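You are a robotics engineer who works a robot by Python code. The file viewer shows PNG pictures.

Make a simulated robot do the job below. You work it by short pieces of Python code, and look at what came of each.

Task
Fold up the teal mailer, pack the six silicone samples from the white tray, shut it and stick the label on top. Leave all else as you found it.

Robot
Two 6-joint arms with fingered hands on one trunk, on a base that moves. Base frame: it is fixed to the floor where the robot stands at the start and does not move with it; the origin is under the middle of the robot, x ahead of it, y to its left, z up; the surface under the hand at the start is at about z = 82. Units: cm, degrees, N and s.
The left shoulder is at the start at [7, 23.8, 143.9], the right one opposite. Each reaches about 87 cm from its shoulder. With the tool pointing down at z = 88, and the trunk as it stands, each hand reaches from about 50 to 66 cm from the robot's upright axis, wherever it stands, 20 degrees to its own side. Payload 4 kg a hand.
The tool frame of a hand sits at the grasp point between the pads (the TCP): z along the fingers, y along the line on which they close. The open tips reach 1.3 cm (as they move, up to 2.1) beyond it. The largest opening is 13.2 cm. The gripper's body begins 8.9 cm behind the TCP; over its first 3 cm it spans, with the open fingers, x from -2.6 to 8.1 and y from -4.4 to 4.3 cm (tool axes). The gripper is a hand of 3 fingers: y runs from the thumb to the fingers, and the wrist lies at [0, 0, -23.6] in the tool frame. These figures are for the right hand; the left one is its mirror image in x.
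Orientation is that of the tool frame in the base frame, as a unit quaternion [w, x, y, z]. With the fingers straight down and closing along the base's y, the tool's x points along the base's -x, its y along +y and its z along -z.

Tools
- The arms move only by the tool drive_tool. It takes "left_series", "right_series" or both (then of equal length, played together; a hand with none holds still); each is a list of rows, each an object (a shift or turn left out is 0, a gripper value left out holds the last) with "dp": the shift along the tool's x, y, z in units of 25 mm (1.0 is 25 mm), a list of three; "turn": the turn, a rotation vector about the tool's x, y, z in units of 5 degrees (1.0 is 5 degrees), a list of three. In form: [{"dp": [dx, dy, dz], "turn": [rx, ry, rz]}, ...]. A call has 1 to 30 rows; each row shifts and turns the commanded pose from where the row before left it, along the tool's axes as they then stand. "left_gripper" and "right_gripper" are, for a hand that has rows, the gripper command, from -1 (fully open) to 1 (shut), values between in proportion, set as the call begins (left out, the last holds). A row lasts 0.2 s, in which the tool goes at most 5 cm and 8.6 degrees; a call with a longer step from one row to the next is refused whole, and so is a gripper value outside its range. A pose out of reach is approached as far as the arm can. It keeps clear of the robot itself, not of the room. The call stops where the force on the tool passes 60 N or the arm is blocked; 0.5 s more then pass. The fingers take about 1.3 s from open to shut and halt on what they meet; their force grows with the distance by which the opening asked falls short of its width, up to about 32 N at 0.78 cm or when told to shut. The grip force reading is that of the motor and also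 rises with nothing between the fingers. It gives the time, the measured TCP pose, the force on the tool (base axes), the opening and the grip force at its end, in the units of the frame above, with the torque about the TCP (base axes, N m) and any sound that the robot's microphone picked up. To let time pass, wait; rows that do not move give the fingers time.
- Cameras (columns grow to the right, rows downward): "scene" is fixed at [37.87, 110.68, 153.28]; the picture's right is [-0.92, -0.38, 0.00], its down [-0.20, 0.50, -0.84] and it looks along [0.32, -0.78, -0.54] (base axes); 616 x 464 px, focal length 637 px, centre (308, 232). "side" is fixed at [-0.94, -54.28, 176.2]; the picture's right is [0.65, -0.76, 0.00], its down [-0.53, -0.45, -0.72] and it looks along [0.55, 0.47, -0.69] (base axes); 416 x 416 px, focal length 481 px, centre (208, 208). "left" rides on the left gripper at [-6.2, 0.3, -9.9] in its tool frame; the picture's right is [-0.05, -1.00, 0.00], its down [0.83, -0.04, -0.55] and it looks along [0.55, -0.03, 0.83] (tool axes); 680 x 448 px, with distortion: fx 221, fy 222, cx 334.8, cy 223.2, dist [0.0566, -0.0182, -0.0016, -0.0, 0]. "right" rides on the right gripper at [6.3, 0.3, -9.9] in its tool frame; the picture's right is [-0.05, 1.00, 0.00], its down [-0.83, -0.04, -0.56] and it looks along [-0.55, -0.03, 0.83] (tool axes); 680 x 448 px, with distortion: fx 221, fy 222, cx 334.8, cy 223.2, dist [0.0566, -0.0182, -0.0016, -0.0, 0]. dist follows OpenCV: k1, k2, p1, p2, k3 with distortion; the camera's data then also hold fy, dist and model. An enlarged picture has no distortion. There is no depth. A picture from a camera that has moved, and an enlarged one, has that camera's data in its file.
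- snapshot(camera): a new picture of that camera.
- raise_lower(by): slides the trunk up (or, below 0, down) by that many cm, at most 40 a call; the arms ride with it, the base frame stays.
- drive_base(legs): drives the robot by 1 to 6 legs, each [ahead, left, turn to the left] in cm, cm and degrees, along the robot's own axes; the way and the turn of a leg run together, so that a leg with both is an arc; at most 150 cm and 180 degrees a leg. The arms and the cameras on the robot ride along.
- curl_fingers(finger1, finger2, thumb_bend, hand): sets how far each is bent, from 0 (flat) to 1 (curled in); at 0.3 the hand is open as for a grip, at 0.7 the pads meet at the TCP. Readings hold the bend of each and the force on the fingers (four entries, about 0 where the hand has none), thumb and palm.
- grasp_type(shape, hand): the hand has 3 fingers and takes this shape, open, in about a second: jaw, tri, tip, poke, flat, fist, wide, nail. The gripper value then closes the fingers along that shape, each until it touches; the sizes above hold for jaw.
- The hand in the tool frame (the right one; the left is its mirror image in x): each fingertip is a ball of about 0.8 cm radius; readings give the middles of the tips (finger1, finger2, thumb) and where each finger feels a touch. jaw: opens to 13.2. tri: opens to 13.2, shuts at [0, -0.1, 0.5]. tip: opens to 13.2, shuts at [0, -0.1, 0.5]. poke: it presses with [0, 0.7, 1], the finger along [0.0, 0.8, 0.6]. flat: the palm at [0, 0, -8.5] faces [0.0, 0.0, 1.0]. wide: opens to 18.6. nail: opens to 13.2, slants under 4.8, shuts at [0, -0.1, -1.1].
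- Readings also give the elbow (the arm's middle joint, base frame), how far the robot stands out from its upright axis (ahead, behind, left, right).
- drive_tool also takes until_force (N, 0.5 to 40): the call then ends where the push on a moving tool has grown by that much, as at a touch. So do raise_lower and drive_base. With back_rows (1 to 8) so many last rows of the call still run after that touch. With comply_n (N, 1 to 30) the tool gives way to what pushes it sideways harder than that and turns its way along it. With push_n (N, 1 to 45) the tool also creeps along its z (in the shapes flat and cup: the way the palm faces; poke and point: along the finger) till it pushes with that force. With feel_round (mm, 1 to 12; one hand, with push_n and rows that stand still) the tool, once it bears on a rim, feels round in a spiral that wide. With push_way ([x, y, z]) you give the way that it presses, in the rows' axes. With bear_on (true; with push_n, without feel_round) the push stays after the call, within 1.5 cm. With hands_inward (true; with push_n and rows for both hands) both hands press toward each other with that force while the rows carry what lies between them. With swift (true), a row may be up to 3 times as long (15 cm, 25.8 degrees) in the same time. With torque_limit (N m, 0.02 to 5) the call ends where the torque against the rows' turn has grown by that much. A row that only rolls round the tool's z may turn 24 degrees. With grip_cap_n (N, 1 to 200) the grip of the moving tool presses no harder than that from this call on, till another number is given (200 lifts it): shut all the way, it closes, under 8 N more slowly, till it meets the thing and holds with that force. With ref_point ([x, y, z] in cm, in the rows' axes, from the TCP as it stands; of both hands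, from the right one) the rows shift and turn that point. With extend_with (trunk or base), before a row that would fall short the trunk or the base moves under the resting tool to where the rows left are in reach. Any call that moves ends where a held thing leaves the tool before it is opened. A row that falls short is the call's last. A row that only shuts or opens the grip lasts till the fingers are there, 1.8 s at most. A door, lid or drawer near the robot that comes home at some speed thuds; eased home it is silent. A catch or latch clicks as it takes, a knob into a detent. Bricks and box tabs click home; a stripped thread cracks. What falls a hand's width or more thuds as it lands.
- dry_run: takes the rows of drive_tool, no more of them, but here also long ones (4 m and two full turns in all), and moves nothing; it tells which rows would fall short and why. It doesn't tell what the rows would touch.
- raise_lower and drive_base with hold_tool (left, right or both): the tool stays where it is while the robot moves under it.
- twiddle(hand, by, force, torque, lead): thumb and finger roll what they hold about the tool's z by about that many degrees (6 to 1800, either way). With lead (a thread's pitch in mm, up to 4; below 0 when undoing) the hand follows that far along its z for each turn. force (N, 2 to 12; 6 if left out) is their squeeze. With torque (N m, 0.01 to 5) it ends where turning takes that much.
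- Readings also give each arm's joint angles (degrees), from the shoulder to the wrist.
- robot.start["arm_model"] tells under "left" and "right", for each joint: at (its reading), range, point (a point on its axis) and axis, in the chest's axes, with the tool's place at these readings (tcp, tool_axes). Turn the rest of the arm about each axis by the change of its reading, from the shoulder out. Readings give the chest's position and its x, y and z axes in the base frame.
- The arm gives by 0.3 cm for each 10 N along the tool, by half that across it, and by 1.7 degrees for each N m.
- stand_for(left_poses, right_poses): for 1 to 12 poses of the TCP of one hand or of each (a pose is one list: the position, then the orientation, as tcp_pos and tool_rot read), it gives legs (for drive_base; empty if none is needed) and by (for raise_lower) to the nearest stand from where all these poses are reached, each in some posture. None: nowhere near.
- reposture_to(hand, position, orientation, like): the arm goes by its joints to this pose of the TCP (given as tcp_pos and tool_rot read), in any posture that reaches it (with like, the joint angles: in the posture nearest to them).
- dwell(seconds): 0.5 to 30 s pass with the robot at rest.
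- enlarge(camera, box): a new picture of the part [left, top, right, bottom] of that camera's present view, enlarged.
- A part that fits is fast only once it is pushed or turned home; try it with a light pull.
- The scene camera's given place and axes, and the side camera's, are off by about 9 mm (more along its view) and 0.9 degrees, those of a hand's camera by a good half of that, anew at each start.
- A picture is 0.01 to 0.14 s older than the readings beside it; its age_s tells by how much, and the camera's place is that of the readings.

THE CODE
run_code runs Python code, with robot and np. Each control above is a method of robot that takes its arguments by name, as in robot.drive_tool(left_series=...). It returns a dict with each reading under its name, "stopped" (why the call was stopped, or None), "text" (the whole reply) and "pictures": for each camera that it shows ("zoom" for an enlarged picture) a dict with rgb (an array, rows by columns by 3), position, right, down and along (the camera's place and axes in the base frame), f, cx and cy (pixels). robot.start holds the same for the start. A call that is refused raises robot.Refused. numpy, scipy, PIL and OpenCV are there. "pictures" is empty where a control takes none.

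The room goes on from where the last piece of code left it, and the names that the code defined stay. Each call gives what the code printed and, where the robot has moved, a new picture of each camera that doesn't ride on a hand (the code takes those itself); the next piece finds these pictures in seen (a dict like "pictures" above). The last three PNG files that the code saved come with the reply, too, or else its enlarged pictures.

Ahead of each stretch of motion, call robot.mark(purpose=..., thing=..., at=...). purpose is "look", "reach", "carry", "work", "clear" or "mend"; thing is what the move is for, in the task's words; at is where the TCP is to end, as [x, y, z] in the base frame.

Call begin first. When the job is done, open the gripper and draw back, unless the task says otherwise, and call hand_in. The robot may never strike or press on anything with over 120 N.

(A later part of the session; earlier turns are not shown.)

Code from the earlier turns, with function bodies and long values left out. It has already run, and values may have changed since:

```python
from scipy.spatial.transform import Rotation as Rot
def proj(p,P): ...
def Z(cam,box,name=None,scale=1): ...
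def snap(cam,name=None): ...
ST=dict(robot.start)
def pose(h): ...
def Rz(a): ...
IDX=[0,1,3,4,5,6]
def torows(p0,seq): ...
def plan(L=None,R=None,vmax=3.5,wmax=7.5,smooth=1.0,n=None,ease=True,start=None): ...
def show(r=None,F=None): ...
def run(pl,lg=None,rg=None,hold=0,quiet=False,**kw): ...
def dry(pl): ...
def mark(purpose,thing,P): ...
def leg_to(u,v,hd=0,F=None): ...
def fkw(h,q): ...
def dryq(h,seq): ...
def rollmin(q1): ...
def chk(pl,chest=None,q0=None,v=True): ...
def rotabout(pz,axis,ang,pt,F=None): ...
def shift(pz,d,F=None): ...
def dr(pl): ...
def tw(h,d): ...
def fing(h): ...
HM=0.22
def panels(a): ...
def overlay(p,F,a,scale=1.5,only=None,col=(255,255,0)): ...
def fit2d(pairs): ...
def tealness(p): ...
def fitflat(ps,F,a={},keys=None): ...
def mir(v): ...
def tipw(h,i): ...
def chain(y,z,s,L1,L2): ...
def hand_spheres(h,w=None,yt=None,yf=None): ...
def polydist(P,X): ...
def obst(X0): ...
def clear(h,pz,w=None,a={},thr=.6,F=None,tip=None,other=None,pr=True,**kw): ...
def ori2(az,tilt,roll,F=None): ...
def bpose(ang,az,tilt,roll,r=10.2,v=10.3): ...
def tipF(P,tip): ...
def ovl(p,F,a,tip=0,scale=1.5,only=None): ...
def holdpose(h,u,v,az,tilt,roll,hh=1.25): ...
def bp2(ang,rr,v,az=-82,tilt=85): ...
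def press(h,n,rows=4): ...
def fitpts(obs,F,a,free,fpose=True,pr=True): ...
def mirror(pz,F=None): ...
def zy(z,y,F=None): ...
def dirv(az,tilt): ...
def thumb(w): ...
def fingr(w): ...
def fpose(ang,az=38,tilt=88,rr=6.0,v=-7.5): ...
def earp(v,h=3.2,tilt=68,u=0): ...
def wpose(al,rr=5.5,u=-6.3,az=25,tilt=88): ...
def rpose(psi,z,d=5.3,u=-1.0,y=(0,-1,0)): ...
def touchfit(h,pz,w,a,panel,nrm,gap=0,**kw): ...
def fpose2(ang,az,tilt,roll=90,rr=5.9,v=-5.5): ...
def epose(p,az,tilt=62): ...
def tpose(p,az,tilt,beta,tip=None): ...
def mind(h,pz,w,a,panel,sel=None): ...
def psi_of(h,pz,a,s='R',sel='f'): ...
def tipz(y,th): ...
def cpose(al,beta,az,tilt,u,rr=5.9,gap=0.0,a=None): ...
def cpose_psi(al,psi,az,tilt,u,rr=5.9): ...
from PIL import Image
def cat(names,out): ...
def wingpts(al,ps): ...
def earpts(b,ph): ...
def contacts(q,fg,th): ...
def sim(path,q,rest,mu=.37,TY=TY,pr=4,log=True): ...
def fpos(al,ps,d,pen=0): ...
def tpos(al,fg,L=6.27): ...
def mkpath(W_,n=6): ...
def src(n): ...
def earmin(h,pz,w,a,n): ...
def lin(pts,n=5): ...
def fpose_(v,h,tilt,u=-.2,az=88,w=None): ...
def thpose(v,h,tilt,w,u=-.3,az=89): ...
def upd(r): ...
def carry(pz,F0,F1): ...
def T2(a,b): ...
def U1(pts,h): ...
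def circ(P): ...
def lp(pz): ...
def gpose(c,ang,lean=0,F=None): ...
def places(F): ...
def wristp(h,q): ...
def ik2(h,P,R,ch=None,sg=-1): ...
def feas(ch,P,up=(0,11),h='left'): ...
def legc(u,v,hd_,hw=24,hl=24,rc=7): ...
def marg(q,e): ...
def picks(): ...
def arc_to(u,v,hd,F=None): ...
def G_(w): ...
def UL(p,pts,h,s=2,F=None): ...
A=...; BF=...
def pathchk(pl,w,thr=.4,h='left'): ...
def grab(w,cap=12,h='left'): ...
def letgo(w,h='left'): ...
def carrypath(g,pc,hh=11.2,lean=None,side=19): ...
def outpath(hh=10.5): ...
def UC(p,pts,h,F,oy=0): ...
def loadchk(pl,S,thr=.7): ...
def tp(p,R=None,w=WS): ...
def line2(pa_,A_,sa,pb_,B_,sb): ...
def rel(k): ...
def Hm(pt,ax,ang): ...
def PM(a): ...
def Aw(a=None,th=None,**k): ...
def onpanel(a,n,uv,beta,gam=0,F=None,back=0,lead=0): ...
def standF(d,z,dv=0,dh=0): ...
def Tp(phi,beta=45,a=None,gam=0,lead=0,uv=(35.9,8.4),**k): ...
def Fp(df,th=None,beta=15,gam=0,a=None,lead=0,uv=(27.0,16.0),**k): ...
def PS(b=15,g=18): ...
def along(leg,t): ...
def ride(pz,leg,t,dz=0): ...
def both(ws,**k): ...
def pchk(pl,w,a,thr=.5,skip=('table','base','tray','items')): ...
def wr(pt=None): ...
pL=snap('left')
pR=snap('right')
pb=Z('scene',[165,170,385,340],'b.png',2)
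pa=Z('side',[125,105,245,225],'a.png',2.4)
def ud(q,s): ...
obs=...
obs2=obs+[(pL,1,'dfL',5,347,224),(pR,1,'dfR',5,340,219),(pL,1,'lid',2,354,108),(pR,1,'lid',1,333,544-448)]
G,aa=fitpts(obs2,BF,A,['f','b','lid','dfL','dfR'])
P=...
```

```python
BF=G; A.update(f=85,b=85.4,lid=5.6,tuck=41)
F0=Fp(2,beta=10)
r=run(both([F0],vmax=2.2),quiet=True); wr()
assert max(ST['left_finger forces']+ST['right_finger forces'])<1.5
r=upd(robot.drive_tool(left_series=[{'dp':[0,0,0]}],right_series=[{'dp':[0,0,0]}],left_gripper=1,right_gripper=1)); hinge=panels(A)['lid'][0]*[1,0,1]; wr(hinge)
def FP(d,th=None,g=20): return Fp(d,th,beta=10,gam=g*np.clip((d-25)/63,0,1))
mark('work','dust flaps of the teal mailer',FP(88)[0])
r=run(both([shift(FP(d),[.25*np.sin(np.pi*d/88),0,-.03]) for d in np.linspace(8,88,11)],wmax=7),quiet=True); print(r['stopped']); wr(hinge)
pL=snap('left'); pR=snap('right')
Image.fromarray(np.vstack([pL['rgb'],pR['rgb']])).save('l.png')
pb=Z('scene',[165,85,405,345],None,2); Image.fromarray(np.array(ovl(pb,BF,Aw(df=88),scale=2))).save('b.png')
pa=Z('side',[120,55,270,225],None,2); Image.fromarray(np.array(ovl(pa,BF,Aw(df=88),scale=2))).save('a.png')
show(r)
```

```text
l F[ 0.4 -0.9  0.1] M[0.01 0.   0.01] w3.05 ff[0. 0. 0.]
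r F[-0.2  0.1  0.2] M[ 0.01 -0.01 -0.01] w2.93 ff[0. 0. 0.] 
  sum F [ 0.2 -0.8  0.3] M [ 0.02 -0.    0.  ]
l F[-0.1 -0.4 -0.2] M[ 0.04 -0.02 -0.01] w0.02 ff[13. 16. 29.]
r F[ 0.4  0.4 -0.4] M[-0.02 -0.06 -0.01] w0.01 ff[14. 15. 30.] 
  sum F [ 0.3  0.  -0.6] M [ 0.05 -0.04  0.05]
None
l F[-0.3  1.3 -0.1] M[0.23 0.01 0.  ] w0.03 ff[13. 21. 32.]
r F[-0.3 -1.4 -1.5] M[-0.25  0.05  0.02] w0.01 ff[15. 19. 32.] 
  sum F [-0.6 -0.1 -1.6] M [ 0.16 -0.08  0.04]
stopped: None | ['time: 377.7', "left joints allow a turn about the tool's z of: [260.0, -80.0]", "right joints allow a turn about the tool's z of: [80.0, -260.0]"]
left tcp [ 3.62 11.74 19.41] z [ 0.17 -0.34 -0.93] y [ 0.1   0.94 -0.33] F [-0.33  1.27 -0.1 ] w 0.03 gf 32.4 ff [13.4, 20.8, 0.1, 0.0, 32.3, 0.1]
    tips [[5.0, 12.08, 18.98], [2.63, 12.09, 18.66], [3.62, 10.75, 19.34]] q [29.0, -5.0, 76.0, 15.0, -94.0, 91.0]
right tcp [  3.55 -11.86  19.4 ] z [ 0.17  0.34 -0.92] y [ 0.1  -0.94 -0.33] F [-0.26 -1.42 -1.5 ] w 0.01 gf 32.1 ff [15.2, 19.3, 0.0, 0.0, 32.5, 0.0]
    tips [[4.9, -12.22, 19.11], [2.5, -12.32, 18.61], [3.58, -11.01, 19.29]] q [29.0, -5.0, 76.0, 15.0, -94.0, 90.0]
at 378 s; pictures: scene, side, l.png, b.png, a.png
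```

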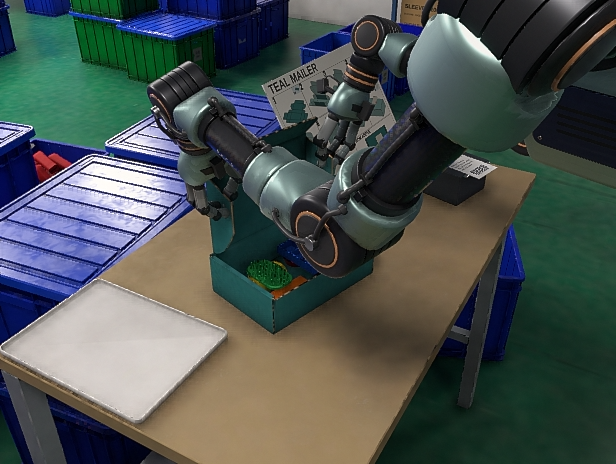

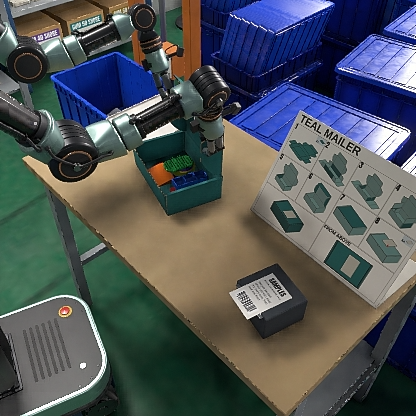

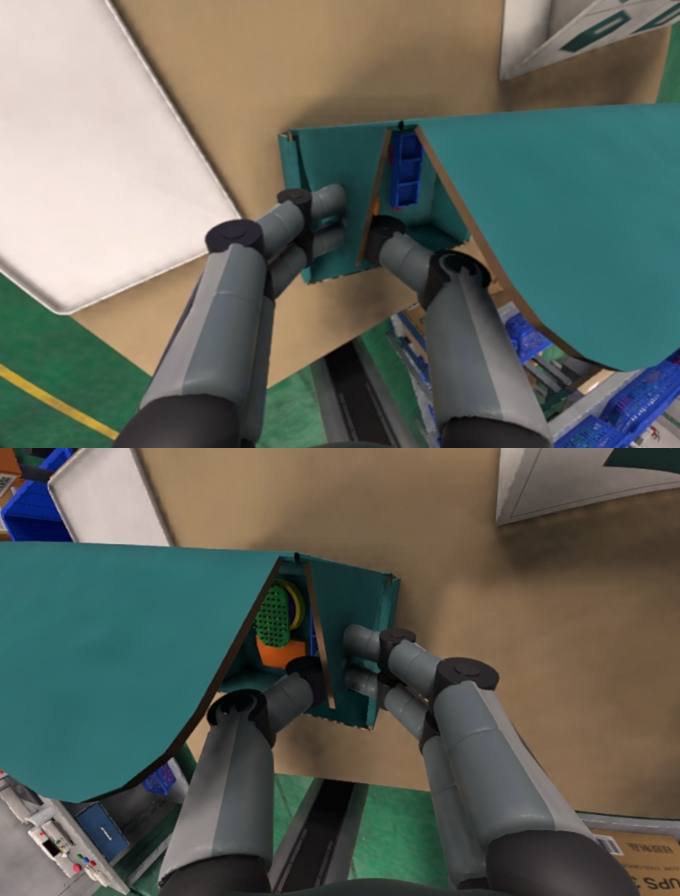

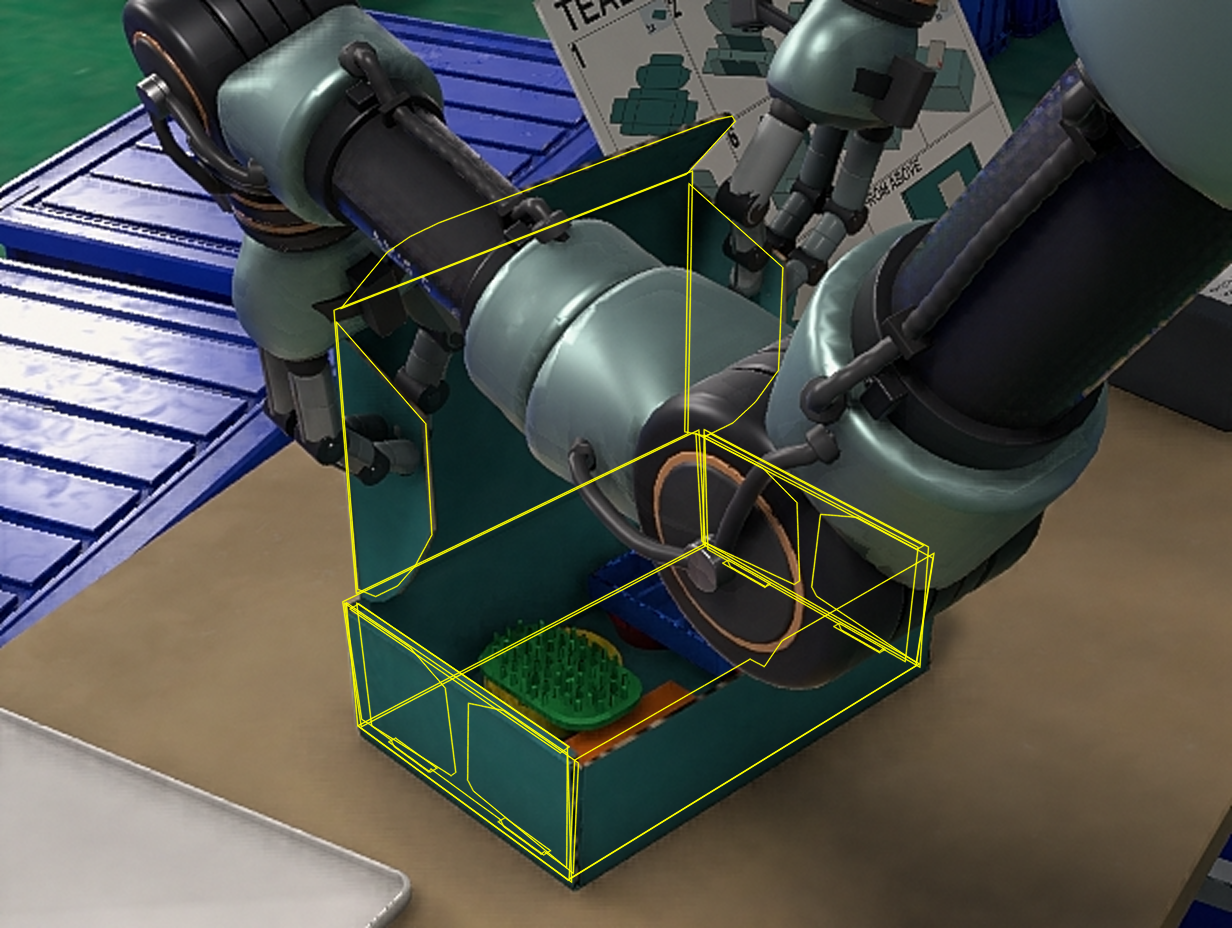

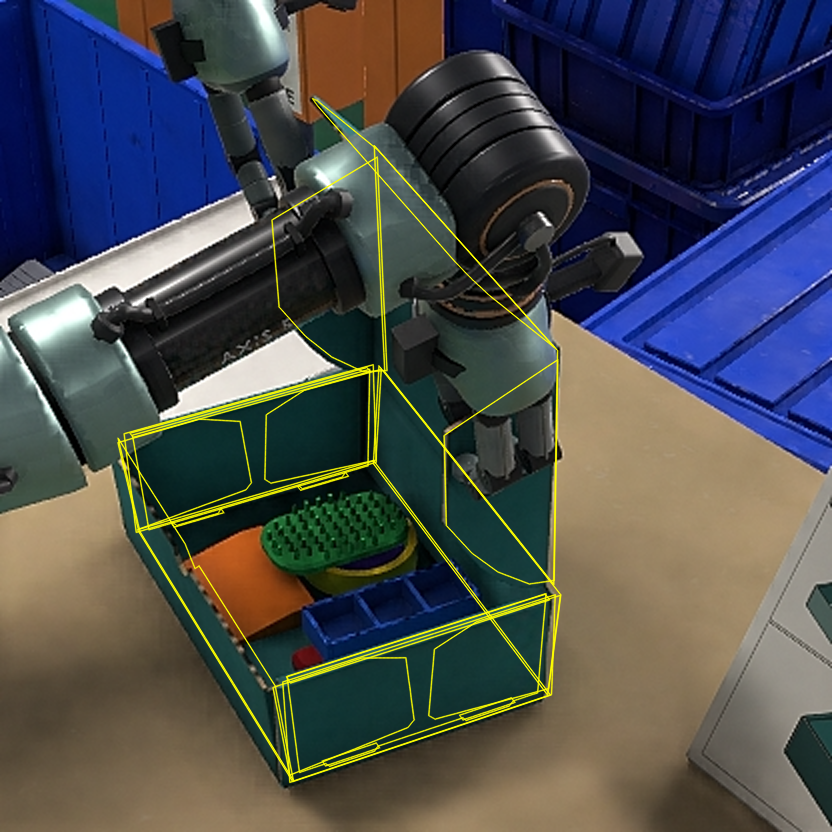

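```python
zl=Z('left',[260,100,400,200],'l.png',1.4); zr=Z('right',[280,95,420,195],'r.png',1.4)
pb=Z('scene',[190,225,390,340],None,2); pa=Z('side',[125,105,245,225],None,2.2)
im=Image.new('RGB',(1232,928+915)); im.paste(Image.fromarray(pb['rgb']).resize((1232,928),Image.LANCZOS),(0,0)); im.paste(Image.fromarray(pa['rgb']).resize((915,915),Image.LANCZOS),(0,928)); im.save('b.png')
```

```text
at 378 s; pictures: l.png, r.png, b.png
```

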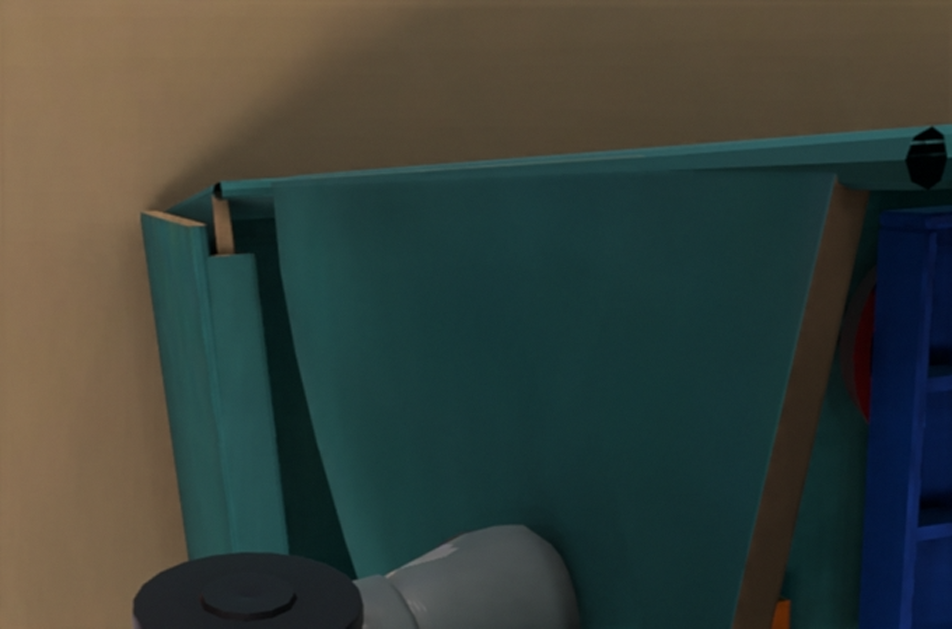

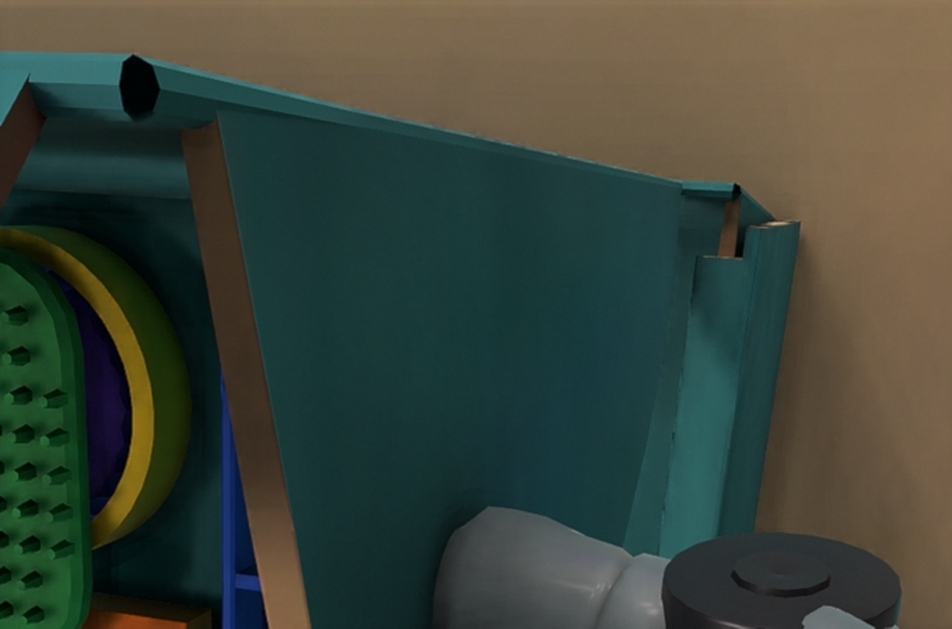

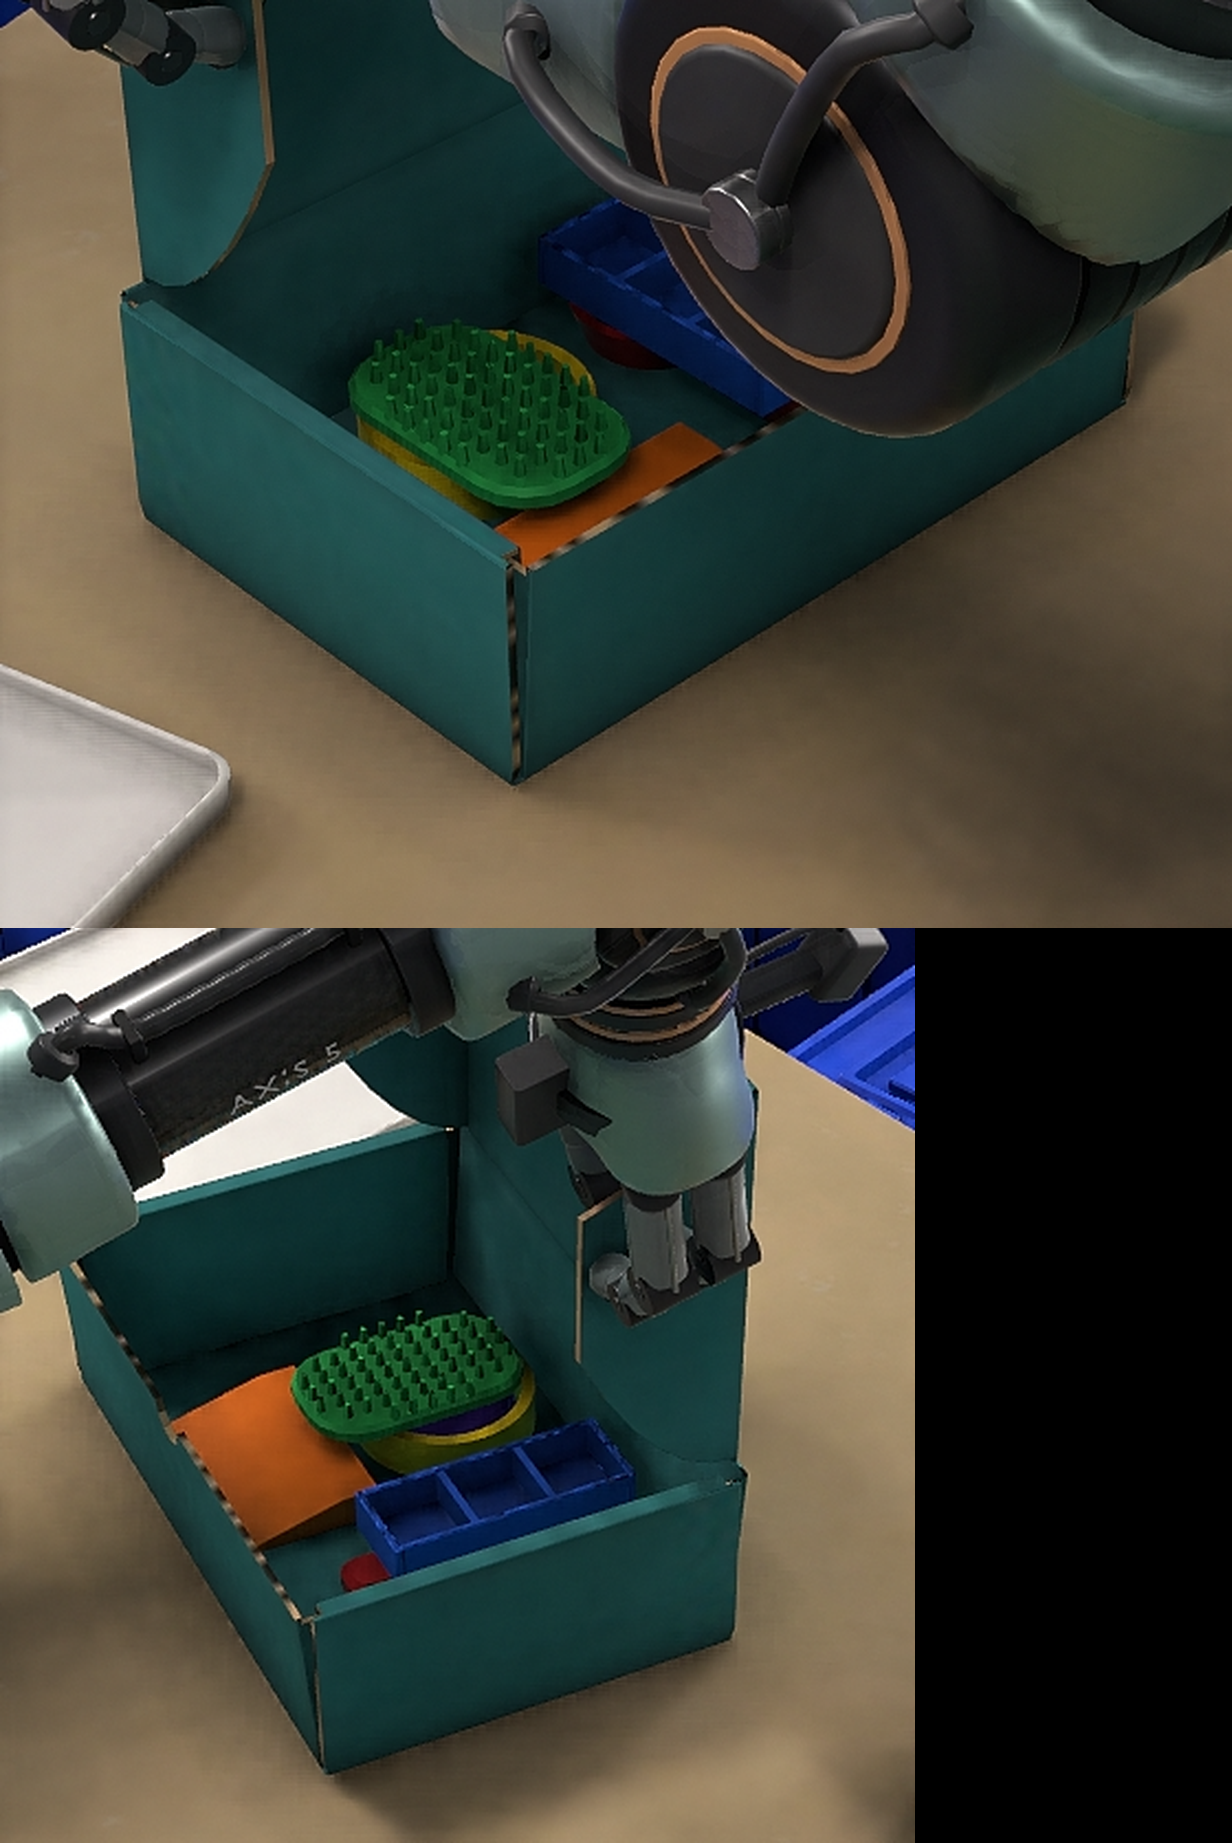

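```python
pb=Z('scene',[190,225,390,340],None,1); pa=Z('side',[125,105,245,225],None,1)
print(pb['rgb'].shape,pa['rgb'].shape)
obs=[(pb,2,'wL',0,513+2,785-3),(pb,2,'wL',1,507+2,566),(pb,2,'wL',2,122+2,305),(pb,2,'wL',3,146+2,517-2),(pb,2,'f',5,528,572),(pb,2,'dfL',4,270,162),(pb,2,'wR',0,1126,401),
(pa,2.2,'wR',0,329,1772-928),(pa,2.2,'wR',1,317,1618-928),(pa,2.2,'wR',2,744,1481-928),(pa,2.2,'wR',3,731,1637-928),(pa,2.2,'f',1,302,1621-928),(pa,2.2,'dfR',5,579,1217-928),(pa,2.2,'dfR',4,578,1361-928),
(zl,1.4,'wL',2,160,213),(zl,1.4,'b',2,218,190),(zl,1.4,'lid',2,927,158),(zr,1.4,'wR',2,785,224),(zr,1.4,'b',1,737,190),(zr,1.4,'lid',1,139,88)]
G,aa=fitpts(obs,BF,Aw(df=88),['f','b','lid','dfL','dfR']); print(BF.l(G.c))
```

```text
(464, 616, 3) (416, 416, 3)
centre [9.69 4.04] dth -16.39 {'f': 83.8, 'b': 86.1, 'lid': 2.9, 'dfL': 87.4, 'dfR': 87.8} res [  3.  -6.   2. -12.   5. -14.   0. -11.  -0.  -4.   1.   4.  -5.   3.  -5.  -3.  -4.  -5.  -5.  -4.   3.  -4.  -5.  -0.  -4.   3.  -5.   2.  55.
   2.  -4.   3.  58.  -1. -47. -14.   2.  -3. -21.   0.]
[-0.44 -0.04  0.  ]
at 378 s; pictures: 630_zoom.png, 631_zoom.png
```

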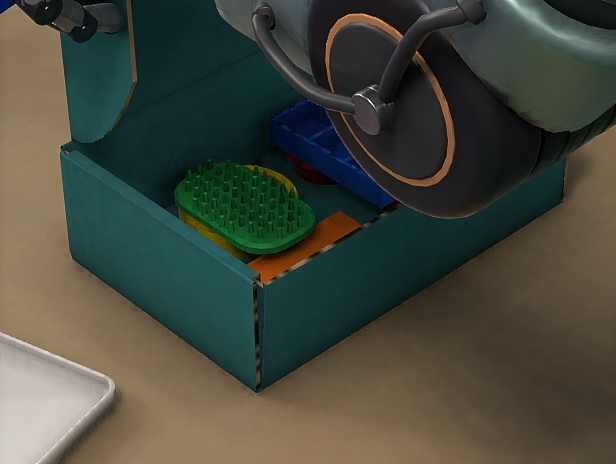

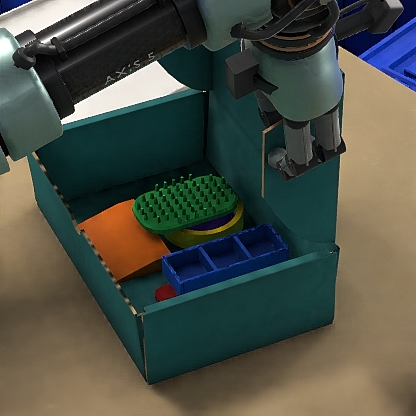

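```python
BF=G; A.update(f=85,b=86.1,lid=2.9,dfL=88,dfR=88)
hinge=panels(A)['lid'][0]*[1,0,1]; print(hinge)
P0={h:shift(pose(h),[0,0,-.09]) for h in('left','right')}
def sw(h,a): return rotabout(P0[h],[0,-1,0],a,hinge)
full=plan(L=[sw('left',a) for a in np.linspace(4,51,12)],R=[sw('right',a) for a in np.linspace(4,51,12)],wmax=5); chk(full); dr(full)
mark('work','lid of the teal mailer',sw('left',51)[0])
pl=plan(L=[sw('left',a) for a in np.linspace(4,29,7)],R=[sw('right',a) for a in np.linspace(4,29,7)],wmax=5)
r=run(pl,quiet=True); print(r['stopped']); wr(hinge)
pL=snap('left'); pR=snap('right')
Image.fromarray(np.vstack([pL['rgb'],pR['rgb']])).save('l.png')
pb=Z('scene',[165,120,405,345],None,2); Image.fromarray(np.array(ovl(pb,BF,Aw(th=62),scale=2))).save('b.png')
pa=Z('side',[120,75,270,225],None,2); Image.fromarray(np.array(ovl(pa,BF,Aw(th=62),scale=2))).save('a.png')
```

```text
[ 8.57 -0.    7.7 ]
left rows 12 bad [] rollmargin 2.1 maxstep 10 end [-12.  -6.  92.  42. -27.  43.] min [-12.  -7.  78.  14. -92.  43.] max [ 27.  -5. 100.  42. -27.  90.]
right rows 12 bad [] rollmargin 1.7 maxstep 10 end [-12.  -7.  92.  42. -28.  42.] min [-12.  -8.  78.  14. -92.  42.] max [ 27.  -6. 100.  42. -28.  90.]
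dry {}
None
l F[-2.   1.9  3. ] M[0.2  0.05 0.09] w0.02 ff[14. 21. 33.]
r F[-1.4 -1.4  1.4] M[-0.17  0.04 -0.09] w0.01 ff[15. 19. 33.] 
  sum F [-3.4  0.6  4.4] M [0.16 0.25 0.02]
at 380 s; pictures: scene, side, l.png, b.png, a.png
```

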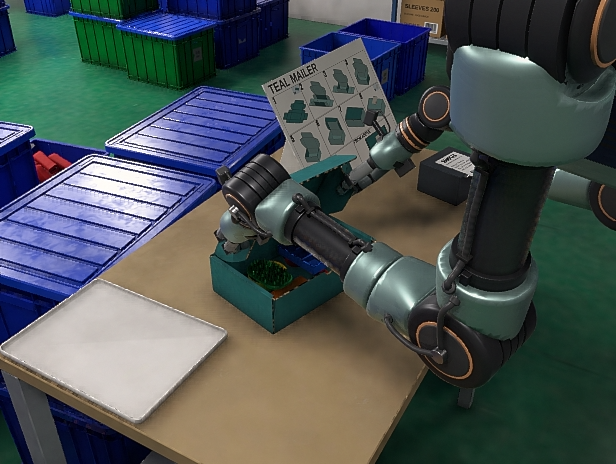

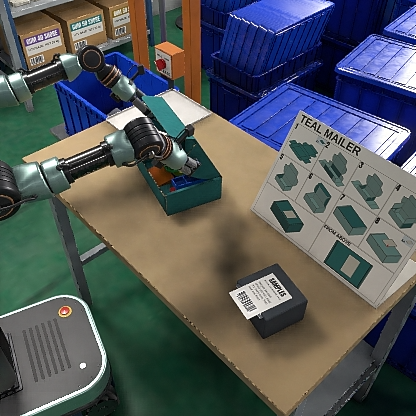

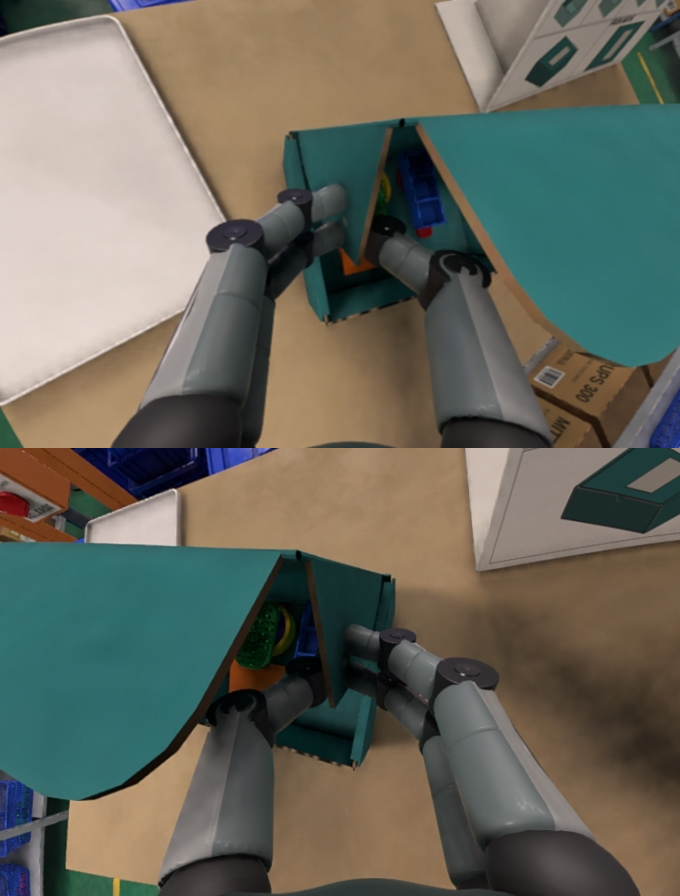

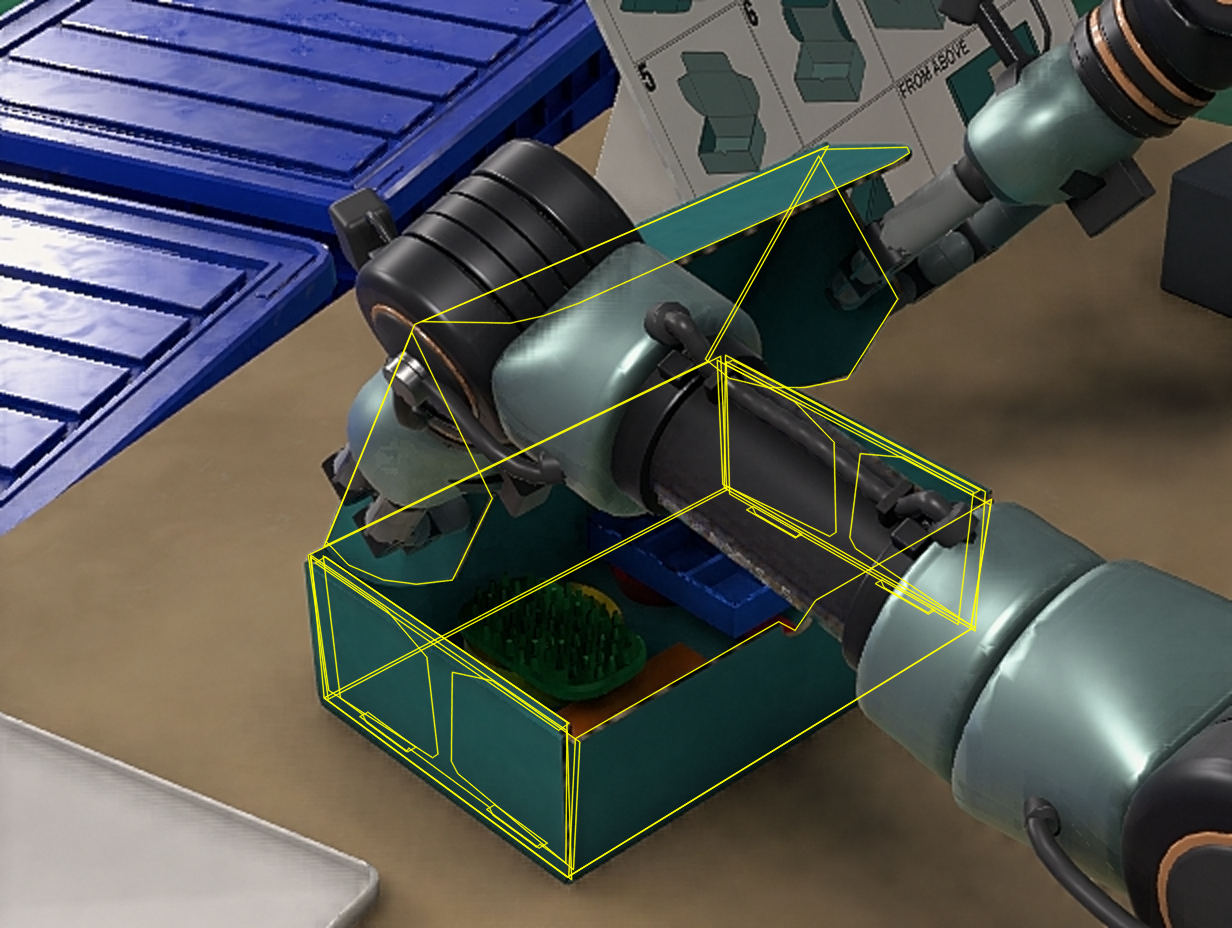

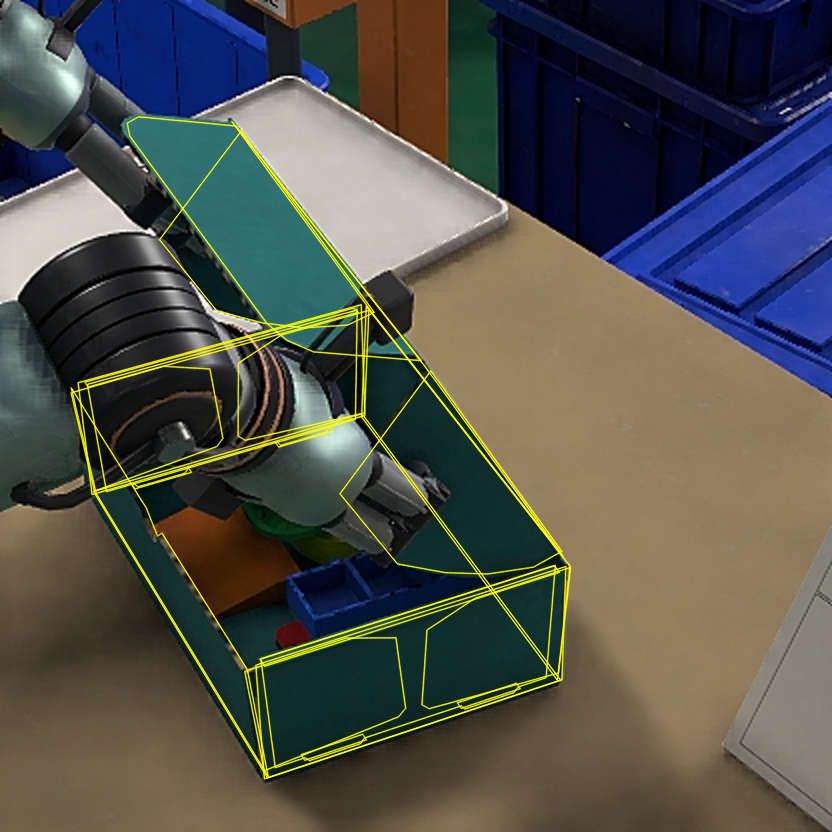

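```python
pl=plan(L=[shift(sw('left',a),[-.1,0,0]) for a in np.linspace(33,51,6)],R=[shift(sw('right',a),[-.1,0,0]) for a in np.linspace(33,51,6)],wmax=5)
r=run(pl,quiet=True); print(r['stopped']); wr(hinge); show(r)
pL=snap('left'); pR=snap('right')
Image.fromarray(np.vstack([pL['rgb'],pR['rgb']])).save('l.png')
pb=Z('scene',[165,120,405,345],None,2); Image.fromarray(np.array(ovl(pb,BF,Aw(th=40),scale=2))).save('b.png')
pa=Z('side',[120,75,270,225],None,2); Image.fromarray(np.array(ovl(pa,BF,Aw(th=40),scale=2))).save('a.png')
```

```text
None
l F[-1.6  1.8  2.4] M[ 0.12 -0.07  0.18] w0.02 ff[15. 20. 32.]
r F[-0.9 -4.4 -0.4] M[-0.07 -0.02 -0.25] w0.01 ff[19. 17. 32.] 
  sum F [-2.5 -2.6  2. ] M [0.48 0.06 0.31]
stopped: None | ['time: 381.4', "left joints allow a turn about the tool's z of: [210.0, -130.0]", "right joints allow a turn about the tool's z of: [130.0, -210.0]"]
left tcp [-3.42 11.74 11.52] z [ 0.83 -0.33 -0.45] y [ 0.31  0.94 -0.13] F [-1.56  1.83  2.4 ] w 0.02 gf 32.3 ff [15.3, 19.5, 0.0, 0.0, 32.1, 0.1]
    tips [[-2.33, 12.16, 12.4], [-3.46, 12.08, 10.27], [-3.36, 10.75, 11.48]] q [-12.0, -7.0, 92.0, 42.0, -27.0, 43.0]
right tcp [ -3.29 -11.69  11.58] z [ 0.82  0.35 -0.45] y [ 0.33 -0.94 -0.13] F [-0.91 -4.43 -0.4 ] w 0.01 gf 31.8 ff [18.8, 17.0, 0.0, 0.0, 32.0, 0.1]
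    tips [[-2.14, -12.09, 12.37], [-3.33, -12.14, 10.26], [-3.19, -10.83, 11.53]] q [-12.0, -7.0, 92.0, 43.0, -27.0, 42.0]
at 381 s; pictures: scene, side, l.png, b.png, a.png
```

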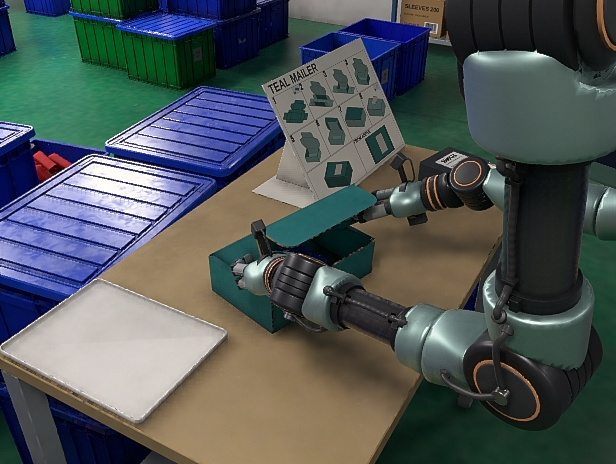

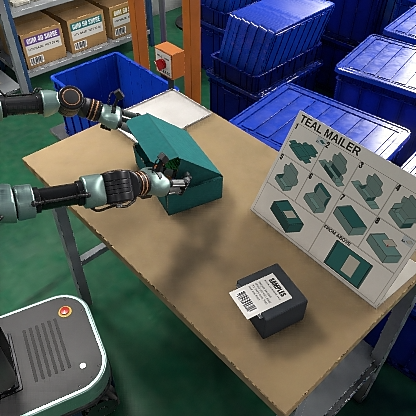

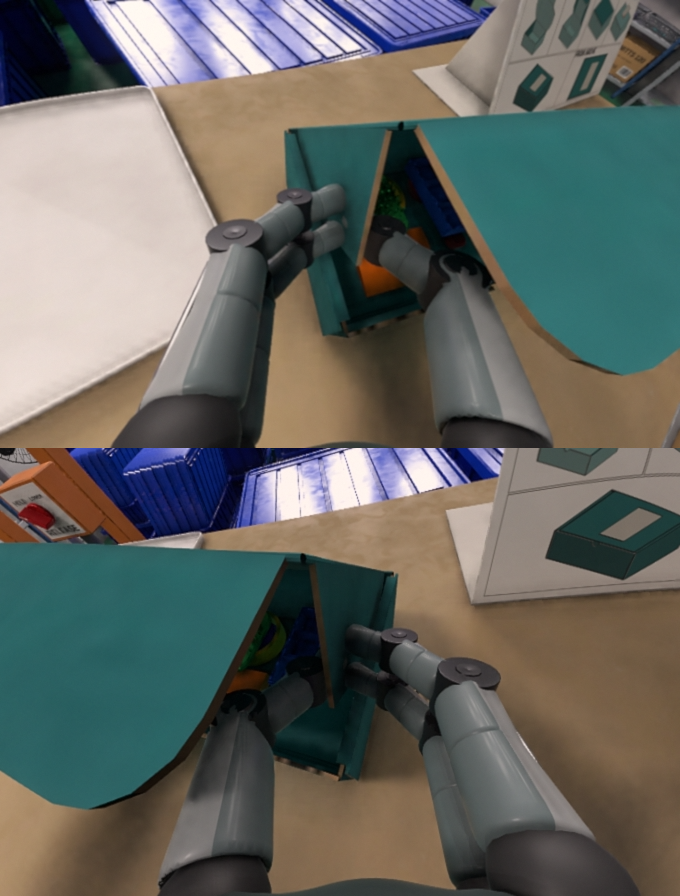

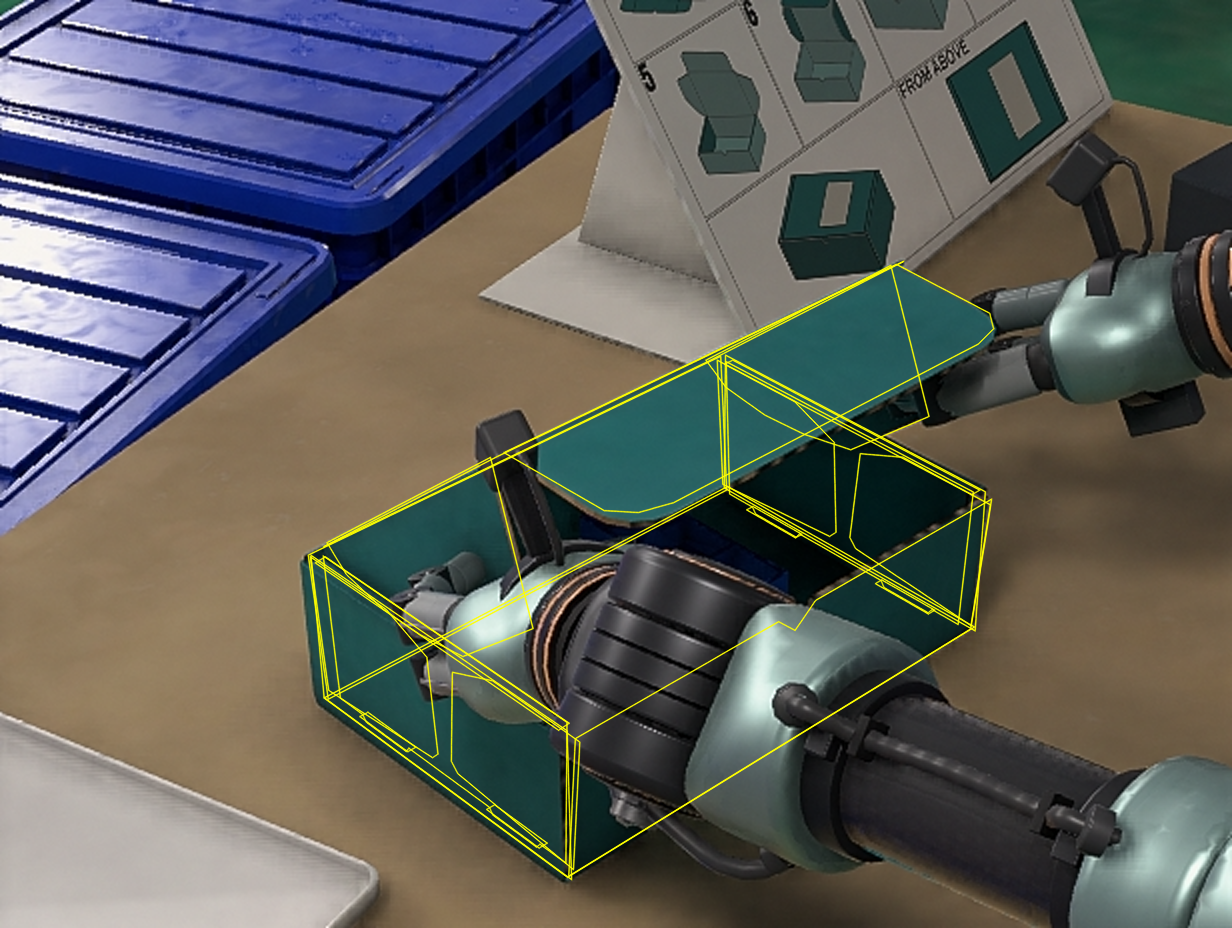

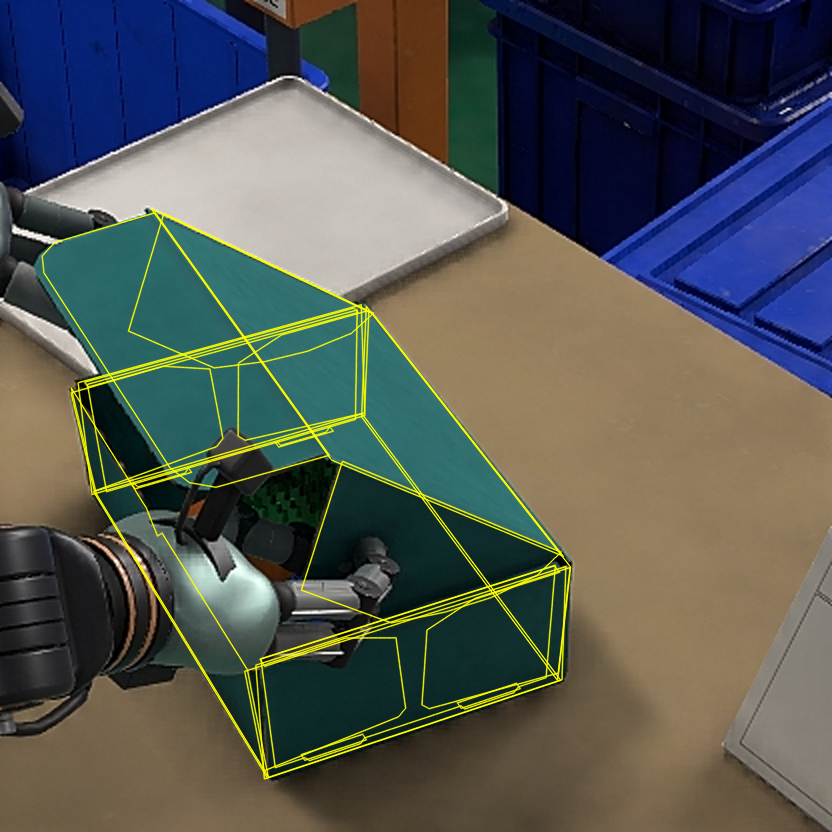

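```python
A=Aw(th=40); A['tuck']=42
def touchp(h,a,n,uv,ks,lat,into,gap=0,F=None):
    F=F or BF; M=PM(a)[n]; sg=1 if h=='right' else -1
    z=np.array([-ks,sg*lat,into],float); z/=np.linalg.norm(z); nn=np.array([0,0,-1.]); cam=nn-z*(nn@z); cam/=np.linalg.norm(cam); x=cam*sg; y=np.cross(z,x)
    R=F.R@M[:3,:3]@np.c_[x,y,z]; c=F.w((M@np.r_[uv,HM-.9-gap,1])[:3]); return c-R@np.array([-sg*1.2,.8,.5]),R
def Rl(th,gap=0): return touchp('right',Aw(th=th),'lid',(15.75+6.5,-2.0),.42,.76,.52,gap)
def Lt(th,phi,gap=0,l=4.5): return touchp('left',Aw(th=th,tuck=phi),'tuck',(31.65+l,1.0),-.05,.82,.57,gap)
for n,h,p in[('R40','right',Rl(40)),('R20','right',Rl(20)),('R0','right',Rl(-2)),('L42','left',Lt(40,42)),('L70','left',Lt(37,70)),('L98','left',Lt(32,98)),('Lin','left',Lt(20,98))]:
    q,e=ik2(h,*p); print(n,round(marg(q,e),1),q[IDX].round(),BF.l(p[0]).round(1),'wrist',BF.l(p[0]-23.6*p[1][:,2]).round(0))
for th,phi in((40,42),(37,70),(32,98),(25,98),(20,98),(18,98)):
    print(th,phi,clear('left',Lt(th,phi),0,Aw(th=th,tuck=phi),thr=1,pr=False,other=(Rl(th),0)),clear('right',Rl(th),0,Aw(th=th,tuck=phi),thr=1,pr=False))
print(clear('right',Rl(-2),0,Aw(th=-2,tuck=85),thr=1,pr=False))
Pr=pose('right'); mixR=lambda a,b,t:Rot.from_matrix([a,b]).mean(weights=[1-t,t]).as_matrix()
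ws=[shift(Pr,[-3.3,-.2,.3]),(BF.w([-6.8,-16.5,13]),mixR(Pr[1],Rl(40)[1],.08)),(BF.w([-2,-16.5,17]),mixR(Pr[1],Rl(40)[1],.45)),(BF.w([3.5,-8,17]),mixR(Pr[1],Rl(40)[1],.9)),Rl(40,1.2),Rl(40,.15)]
pl=plan(R=ws,smooth=.7,vmax=3.0); chk(pl); pchk(pl,{'right':2.0,'left':0},A,thr=.6)
print([BF.l(p[0]).round(1).tolist() for p in pl['right']])
```

```text
R40 -50.6 [ 54.  -4.  11.  50. -71.  31.] [ 4.6 -1.4 13.9] wrist [  5. -19.  29.]
R20 6.7 [ 27.  -5.  53.  48. -69.  27.] [ 2.7 -1.4 12.1] wrist [ -2. -19.  27.]
R0 4.3 [ 16.  -5.  59.  58. -54.   1.] [ 1.5 -1.4  9.5] wrist [ -9. -19.  21.]
L42 4.1 [ 13.  -5.  85.  50. -96.   3.] [-8.9  0.8 19.8] wrist [-8. 20. 33.]
L70 3.4 [ -1.  -6.  92.  52. -75. -29.] [-9.6  0.8 16.1] wrist [-16.  20.  28.]
L98 4.5 [ -6.  -5.  80.  76. -55. -80.] [-8.9  0.8 12.1] wrist [-21.  20.  19.]
Lin 5.3 [  -3.   -4.   63.   95.  -54. -111.] [-9.4  0.8  8.4] wrist [-22.  20.  12.]
40 42 {'tuck': ('f2tip', 0.0)} {'lid': ('f2tip', 0.0)}
37 70 {'tuck': ('f2tip', 0.0)} {'lid': ('f2tip', 0.0)}
32 98 {'tuck': ('f2tip', 0.0)} {'lid': ('f2tip', 0.0)}
25 98 {'f': ('th3', 0.6), 'tuck': ('f2tip', 0.0)} {'lid': ('f2tip', 0.0)}
20 98 {'f': ('thtip', -0.2), 'tuck': ('f2tip', 0.0)} {'lid': ('f2tip', 0.0)}
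18 98 {'f': ('thtip', -0.2), 'tuck': ('f2tip', 0.0)} {'lid': ('f2tip', 0.0)}
{'lid': ('f2tip', 0.0)}
right rows 13 bad [] rollmargin 2.7 maxstep 25 end [ 54.  -4.  11.  50. -71.  31.] min [-17.  -7.  11.  43. -84.  31.] max [ 54.  12. 101.  53. -28.  55.]
    right 12 {'lid': ('f2tip', 0.2)}
[[-4.8, -11.8, 11.7], [-6.6, -13.0, 12.2], [-6.7, -15.8, 12.9], [-5.5, -16.5, 14.1], [-3.8, -16.5, 15.5], [-2.1, -16.3, 16.8], [-0.6, -14.3, 17.0], [1.0, -11.9, 17.0], [2.5, -9.5, 17.0], [3.8, -7.0, 16.7], [4.5, -4.3, 15.8], [5.0, -1.8, 14.7], [4.7, -1.4, 14.0]]
at 381 s; pictures: none, as the robot has not moved
```

```python
def touchp(h,a,n,uv,ks,lat,into,gap=0,F=None,roll=0):
    F=F or BF; M=PM(a)[n]; sg=1 if h=='right' else -1
    z=np.array([-ks,sg*lat,into],float); z/=np.linalg.norm(z); nn=np.array([0,0,-1.]); cam=nn-z*(nn@z); cam/=np.linalg.norm(cam); x=cam*sg; y=np.cross(z,x)
    R=F.R@M[:3,:3]@np.c_[x,y,z]@Rz(roll); c=F.w((M@np.r_[uv,HM-.9-gap,1])[:3]); return c-R@np.array([-sg*1.2,.8,.5]),R
def Rl(th,gap=0): return touchp('right',Aw(th=th),'lid',(15.75+6.8,-2.5),.56-.004*(40-th),.72,.46+.002*(40-th),gap)
for roll in(-20,20):
    def Lt(th,phi,gap=0,l=4.2): return touchp('left',Aw(th=th,tuck=phi),'tuck',(31.65+l,1.0),-.05,.82,.57,gap,roll=roll)
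    print('roll',roll)
    for th,phi in((40,42),(37,70),(32,98),(25,98),(22,98),(20,98)):
        q,e=ik2('left',*Lt(th,phi)); print(th,phi,round(marg(q,e),1),q[IDX].round(),clear('left',Lt(th,phi),0,Aw(th=th,tuck=phi),thr=1,pr=False,other=(Rl(th),0)))
for th in(40,30,20,10,-2):
    q,e=ik2('right',*Rl(th)); print(th,round(marg(q,e),1),q[IDX].round(),clear('right',Rl(th),0,Aw(th=th,tuck=90),thr=1,pr=False))
S,N=hand_spheres('right',0); d=polydist(panels(A)['lid'],BF.l(Rl(40)[0]+S[:,:3]@Rl(40)[1].T))-.1-S[:,3]; print(sorted(zip(d.round(1),N))[:8])
```

```text
roll -20
40 42 4.0 [ 14.  -5.  83.  50. -96.  23.] {'tuck': ('f2tip', 0.0)}
37 70 3.2 [ -0.  -6.  92.  52. -76.  -8.] {'tuck': ('f2tip', 0.0)}
32 98 4.1 [ -6.  -5.  81.  75. -56. -59.] {'tuck': ('f2tip', 0.0)}
25 98 4.6 [ -5.  -5.  73.  85. -54. -76.] {'tuck': ('f2tip', 0.0)}
22 98 4.9 [ -5.  -5.  69.  90. -54. -84.] {'f': ('th3', 0.9), 'tuck': ('f2tip', 0.0)}
20 98 5.0 [ -4.  -4.  66.  93. -54. -89.] {'f': ('thtip', 0.5), 'tuck': ('f2tip', 0.0)}
roll 20
40 42 4.5 [ 13.  -5.  84.  51. -96. -17.] {'tuck': ('f2tip', 0.0)}
37 70 3.9 [ -1.  -6.  91.  53. -75. -49.] {'tuck': ('f2tip', 0.0)}
32 98 4.8 [  -5.   -5.   79.   77.  -55. -101.] {'tuck': ('f2tip', 0.0)}
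25 98 5.3 [  -4.   -4.   70.   87.  -54. -118.] {'f': ('th3', 0.1), 'tuck': ('f2tip', 0.0)}
22 98 5.5 [  -3.   -4.   66.   92.  -54. -126.] {'f': ('th3', -0.5), 'tuck': ('f2tip', 0.0)}
20 98 5.6 [  -2.   -4.   63.   95.  -54. -131.] {'f': ('thtip', -0.7), 'tuck': ('f2tip', 0.0)}
40 8.0 [ 34.  -5.  48.  41. -75.  50.] {'lid': ('f2tip', 0.0)}
30 6.2 [ 27.  -6.  56.  43. -71.  42.] {'lid': ('f2tip', 0.0)}
20 5.2 [ 22.  -6.  61.  45. -67.  32.] {'lid': ('f2tip', 0.0)}
10 4.5 [ 18.  -6.  63.  48. -62.  20.] {'lid': ('f2tip', 0.0)}
-2 4.1 [ 15.  -5.  62.  54. -56.   4.] {'lid': ('f2tip', 0.0)}
[(np.float64(0.0), 'f2tip'), (np.float64(0.2), 'f23'), (np.float64(0.4), 'f23'), (np.float64(0.5), 'f23'), (np.float64(0.8), 'f22'), (np.float64(1.1), 'thtip'), (np.float64(1.2), 'f22'), (np.float64(1.3), 'th3')]
at 381 s; pictures: none, as the robot has not moved
```

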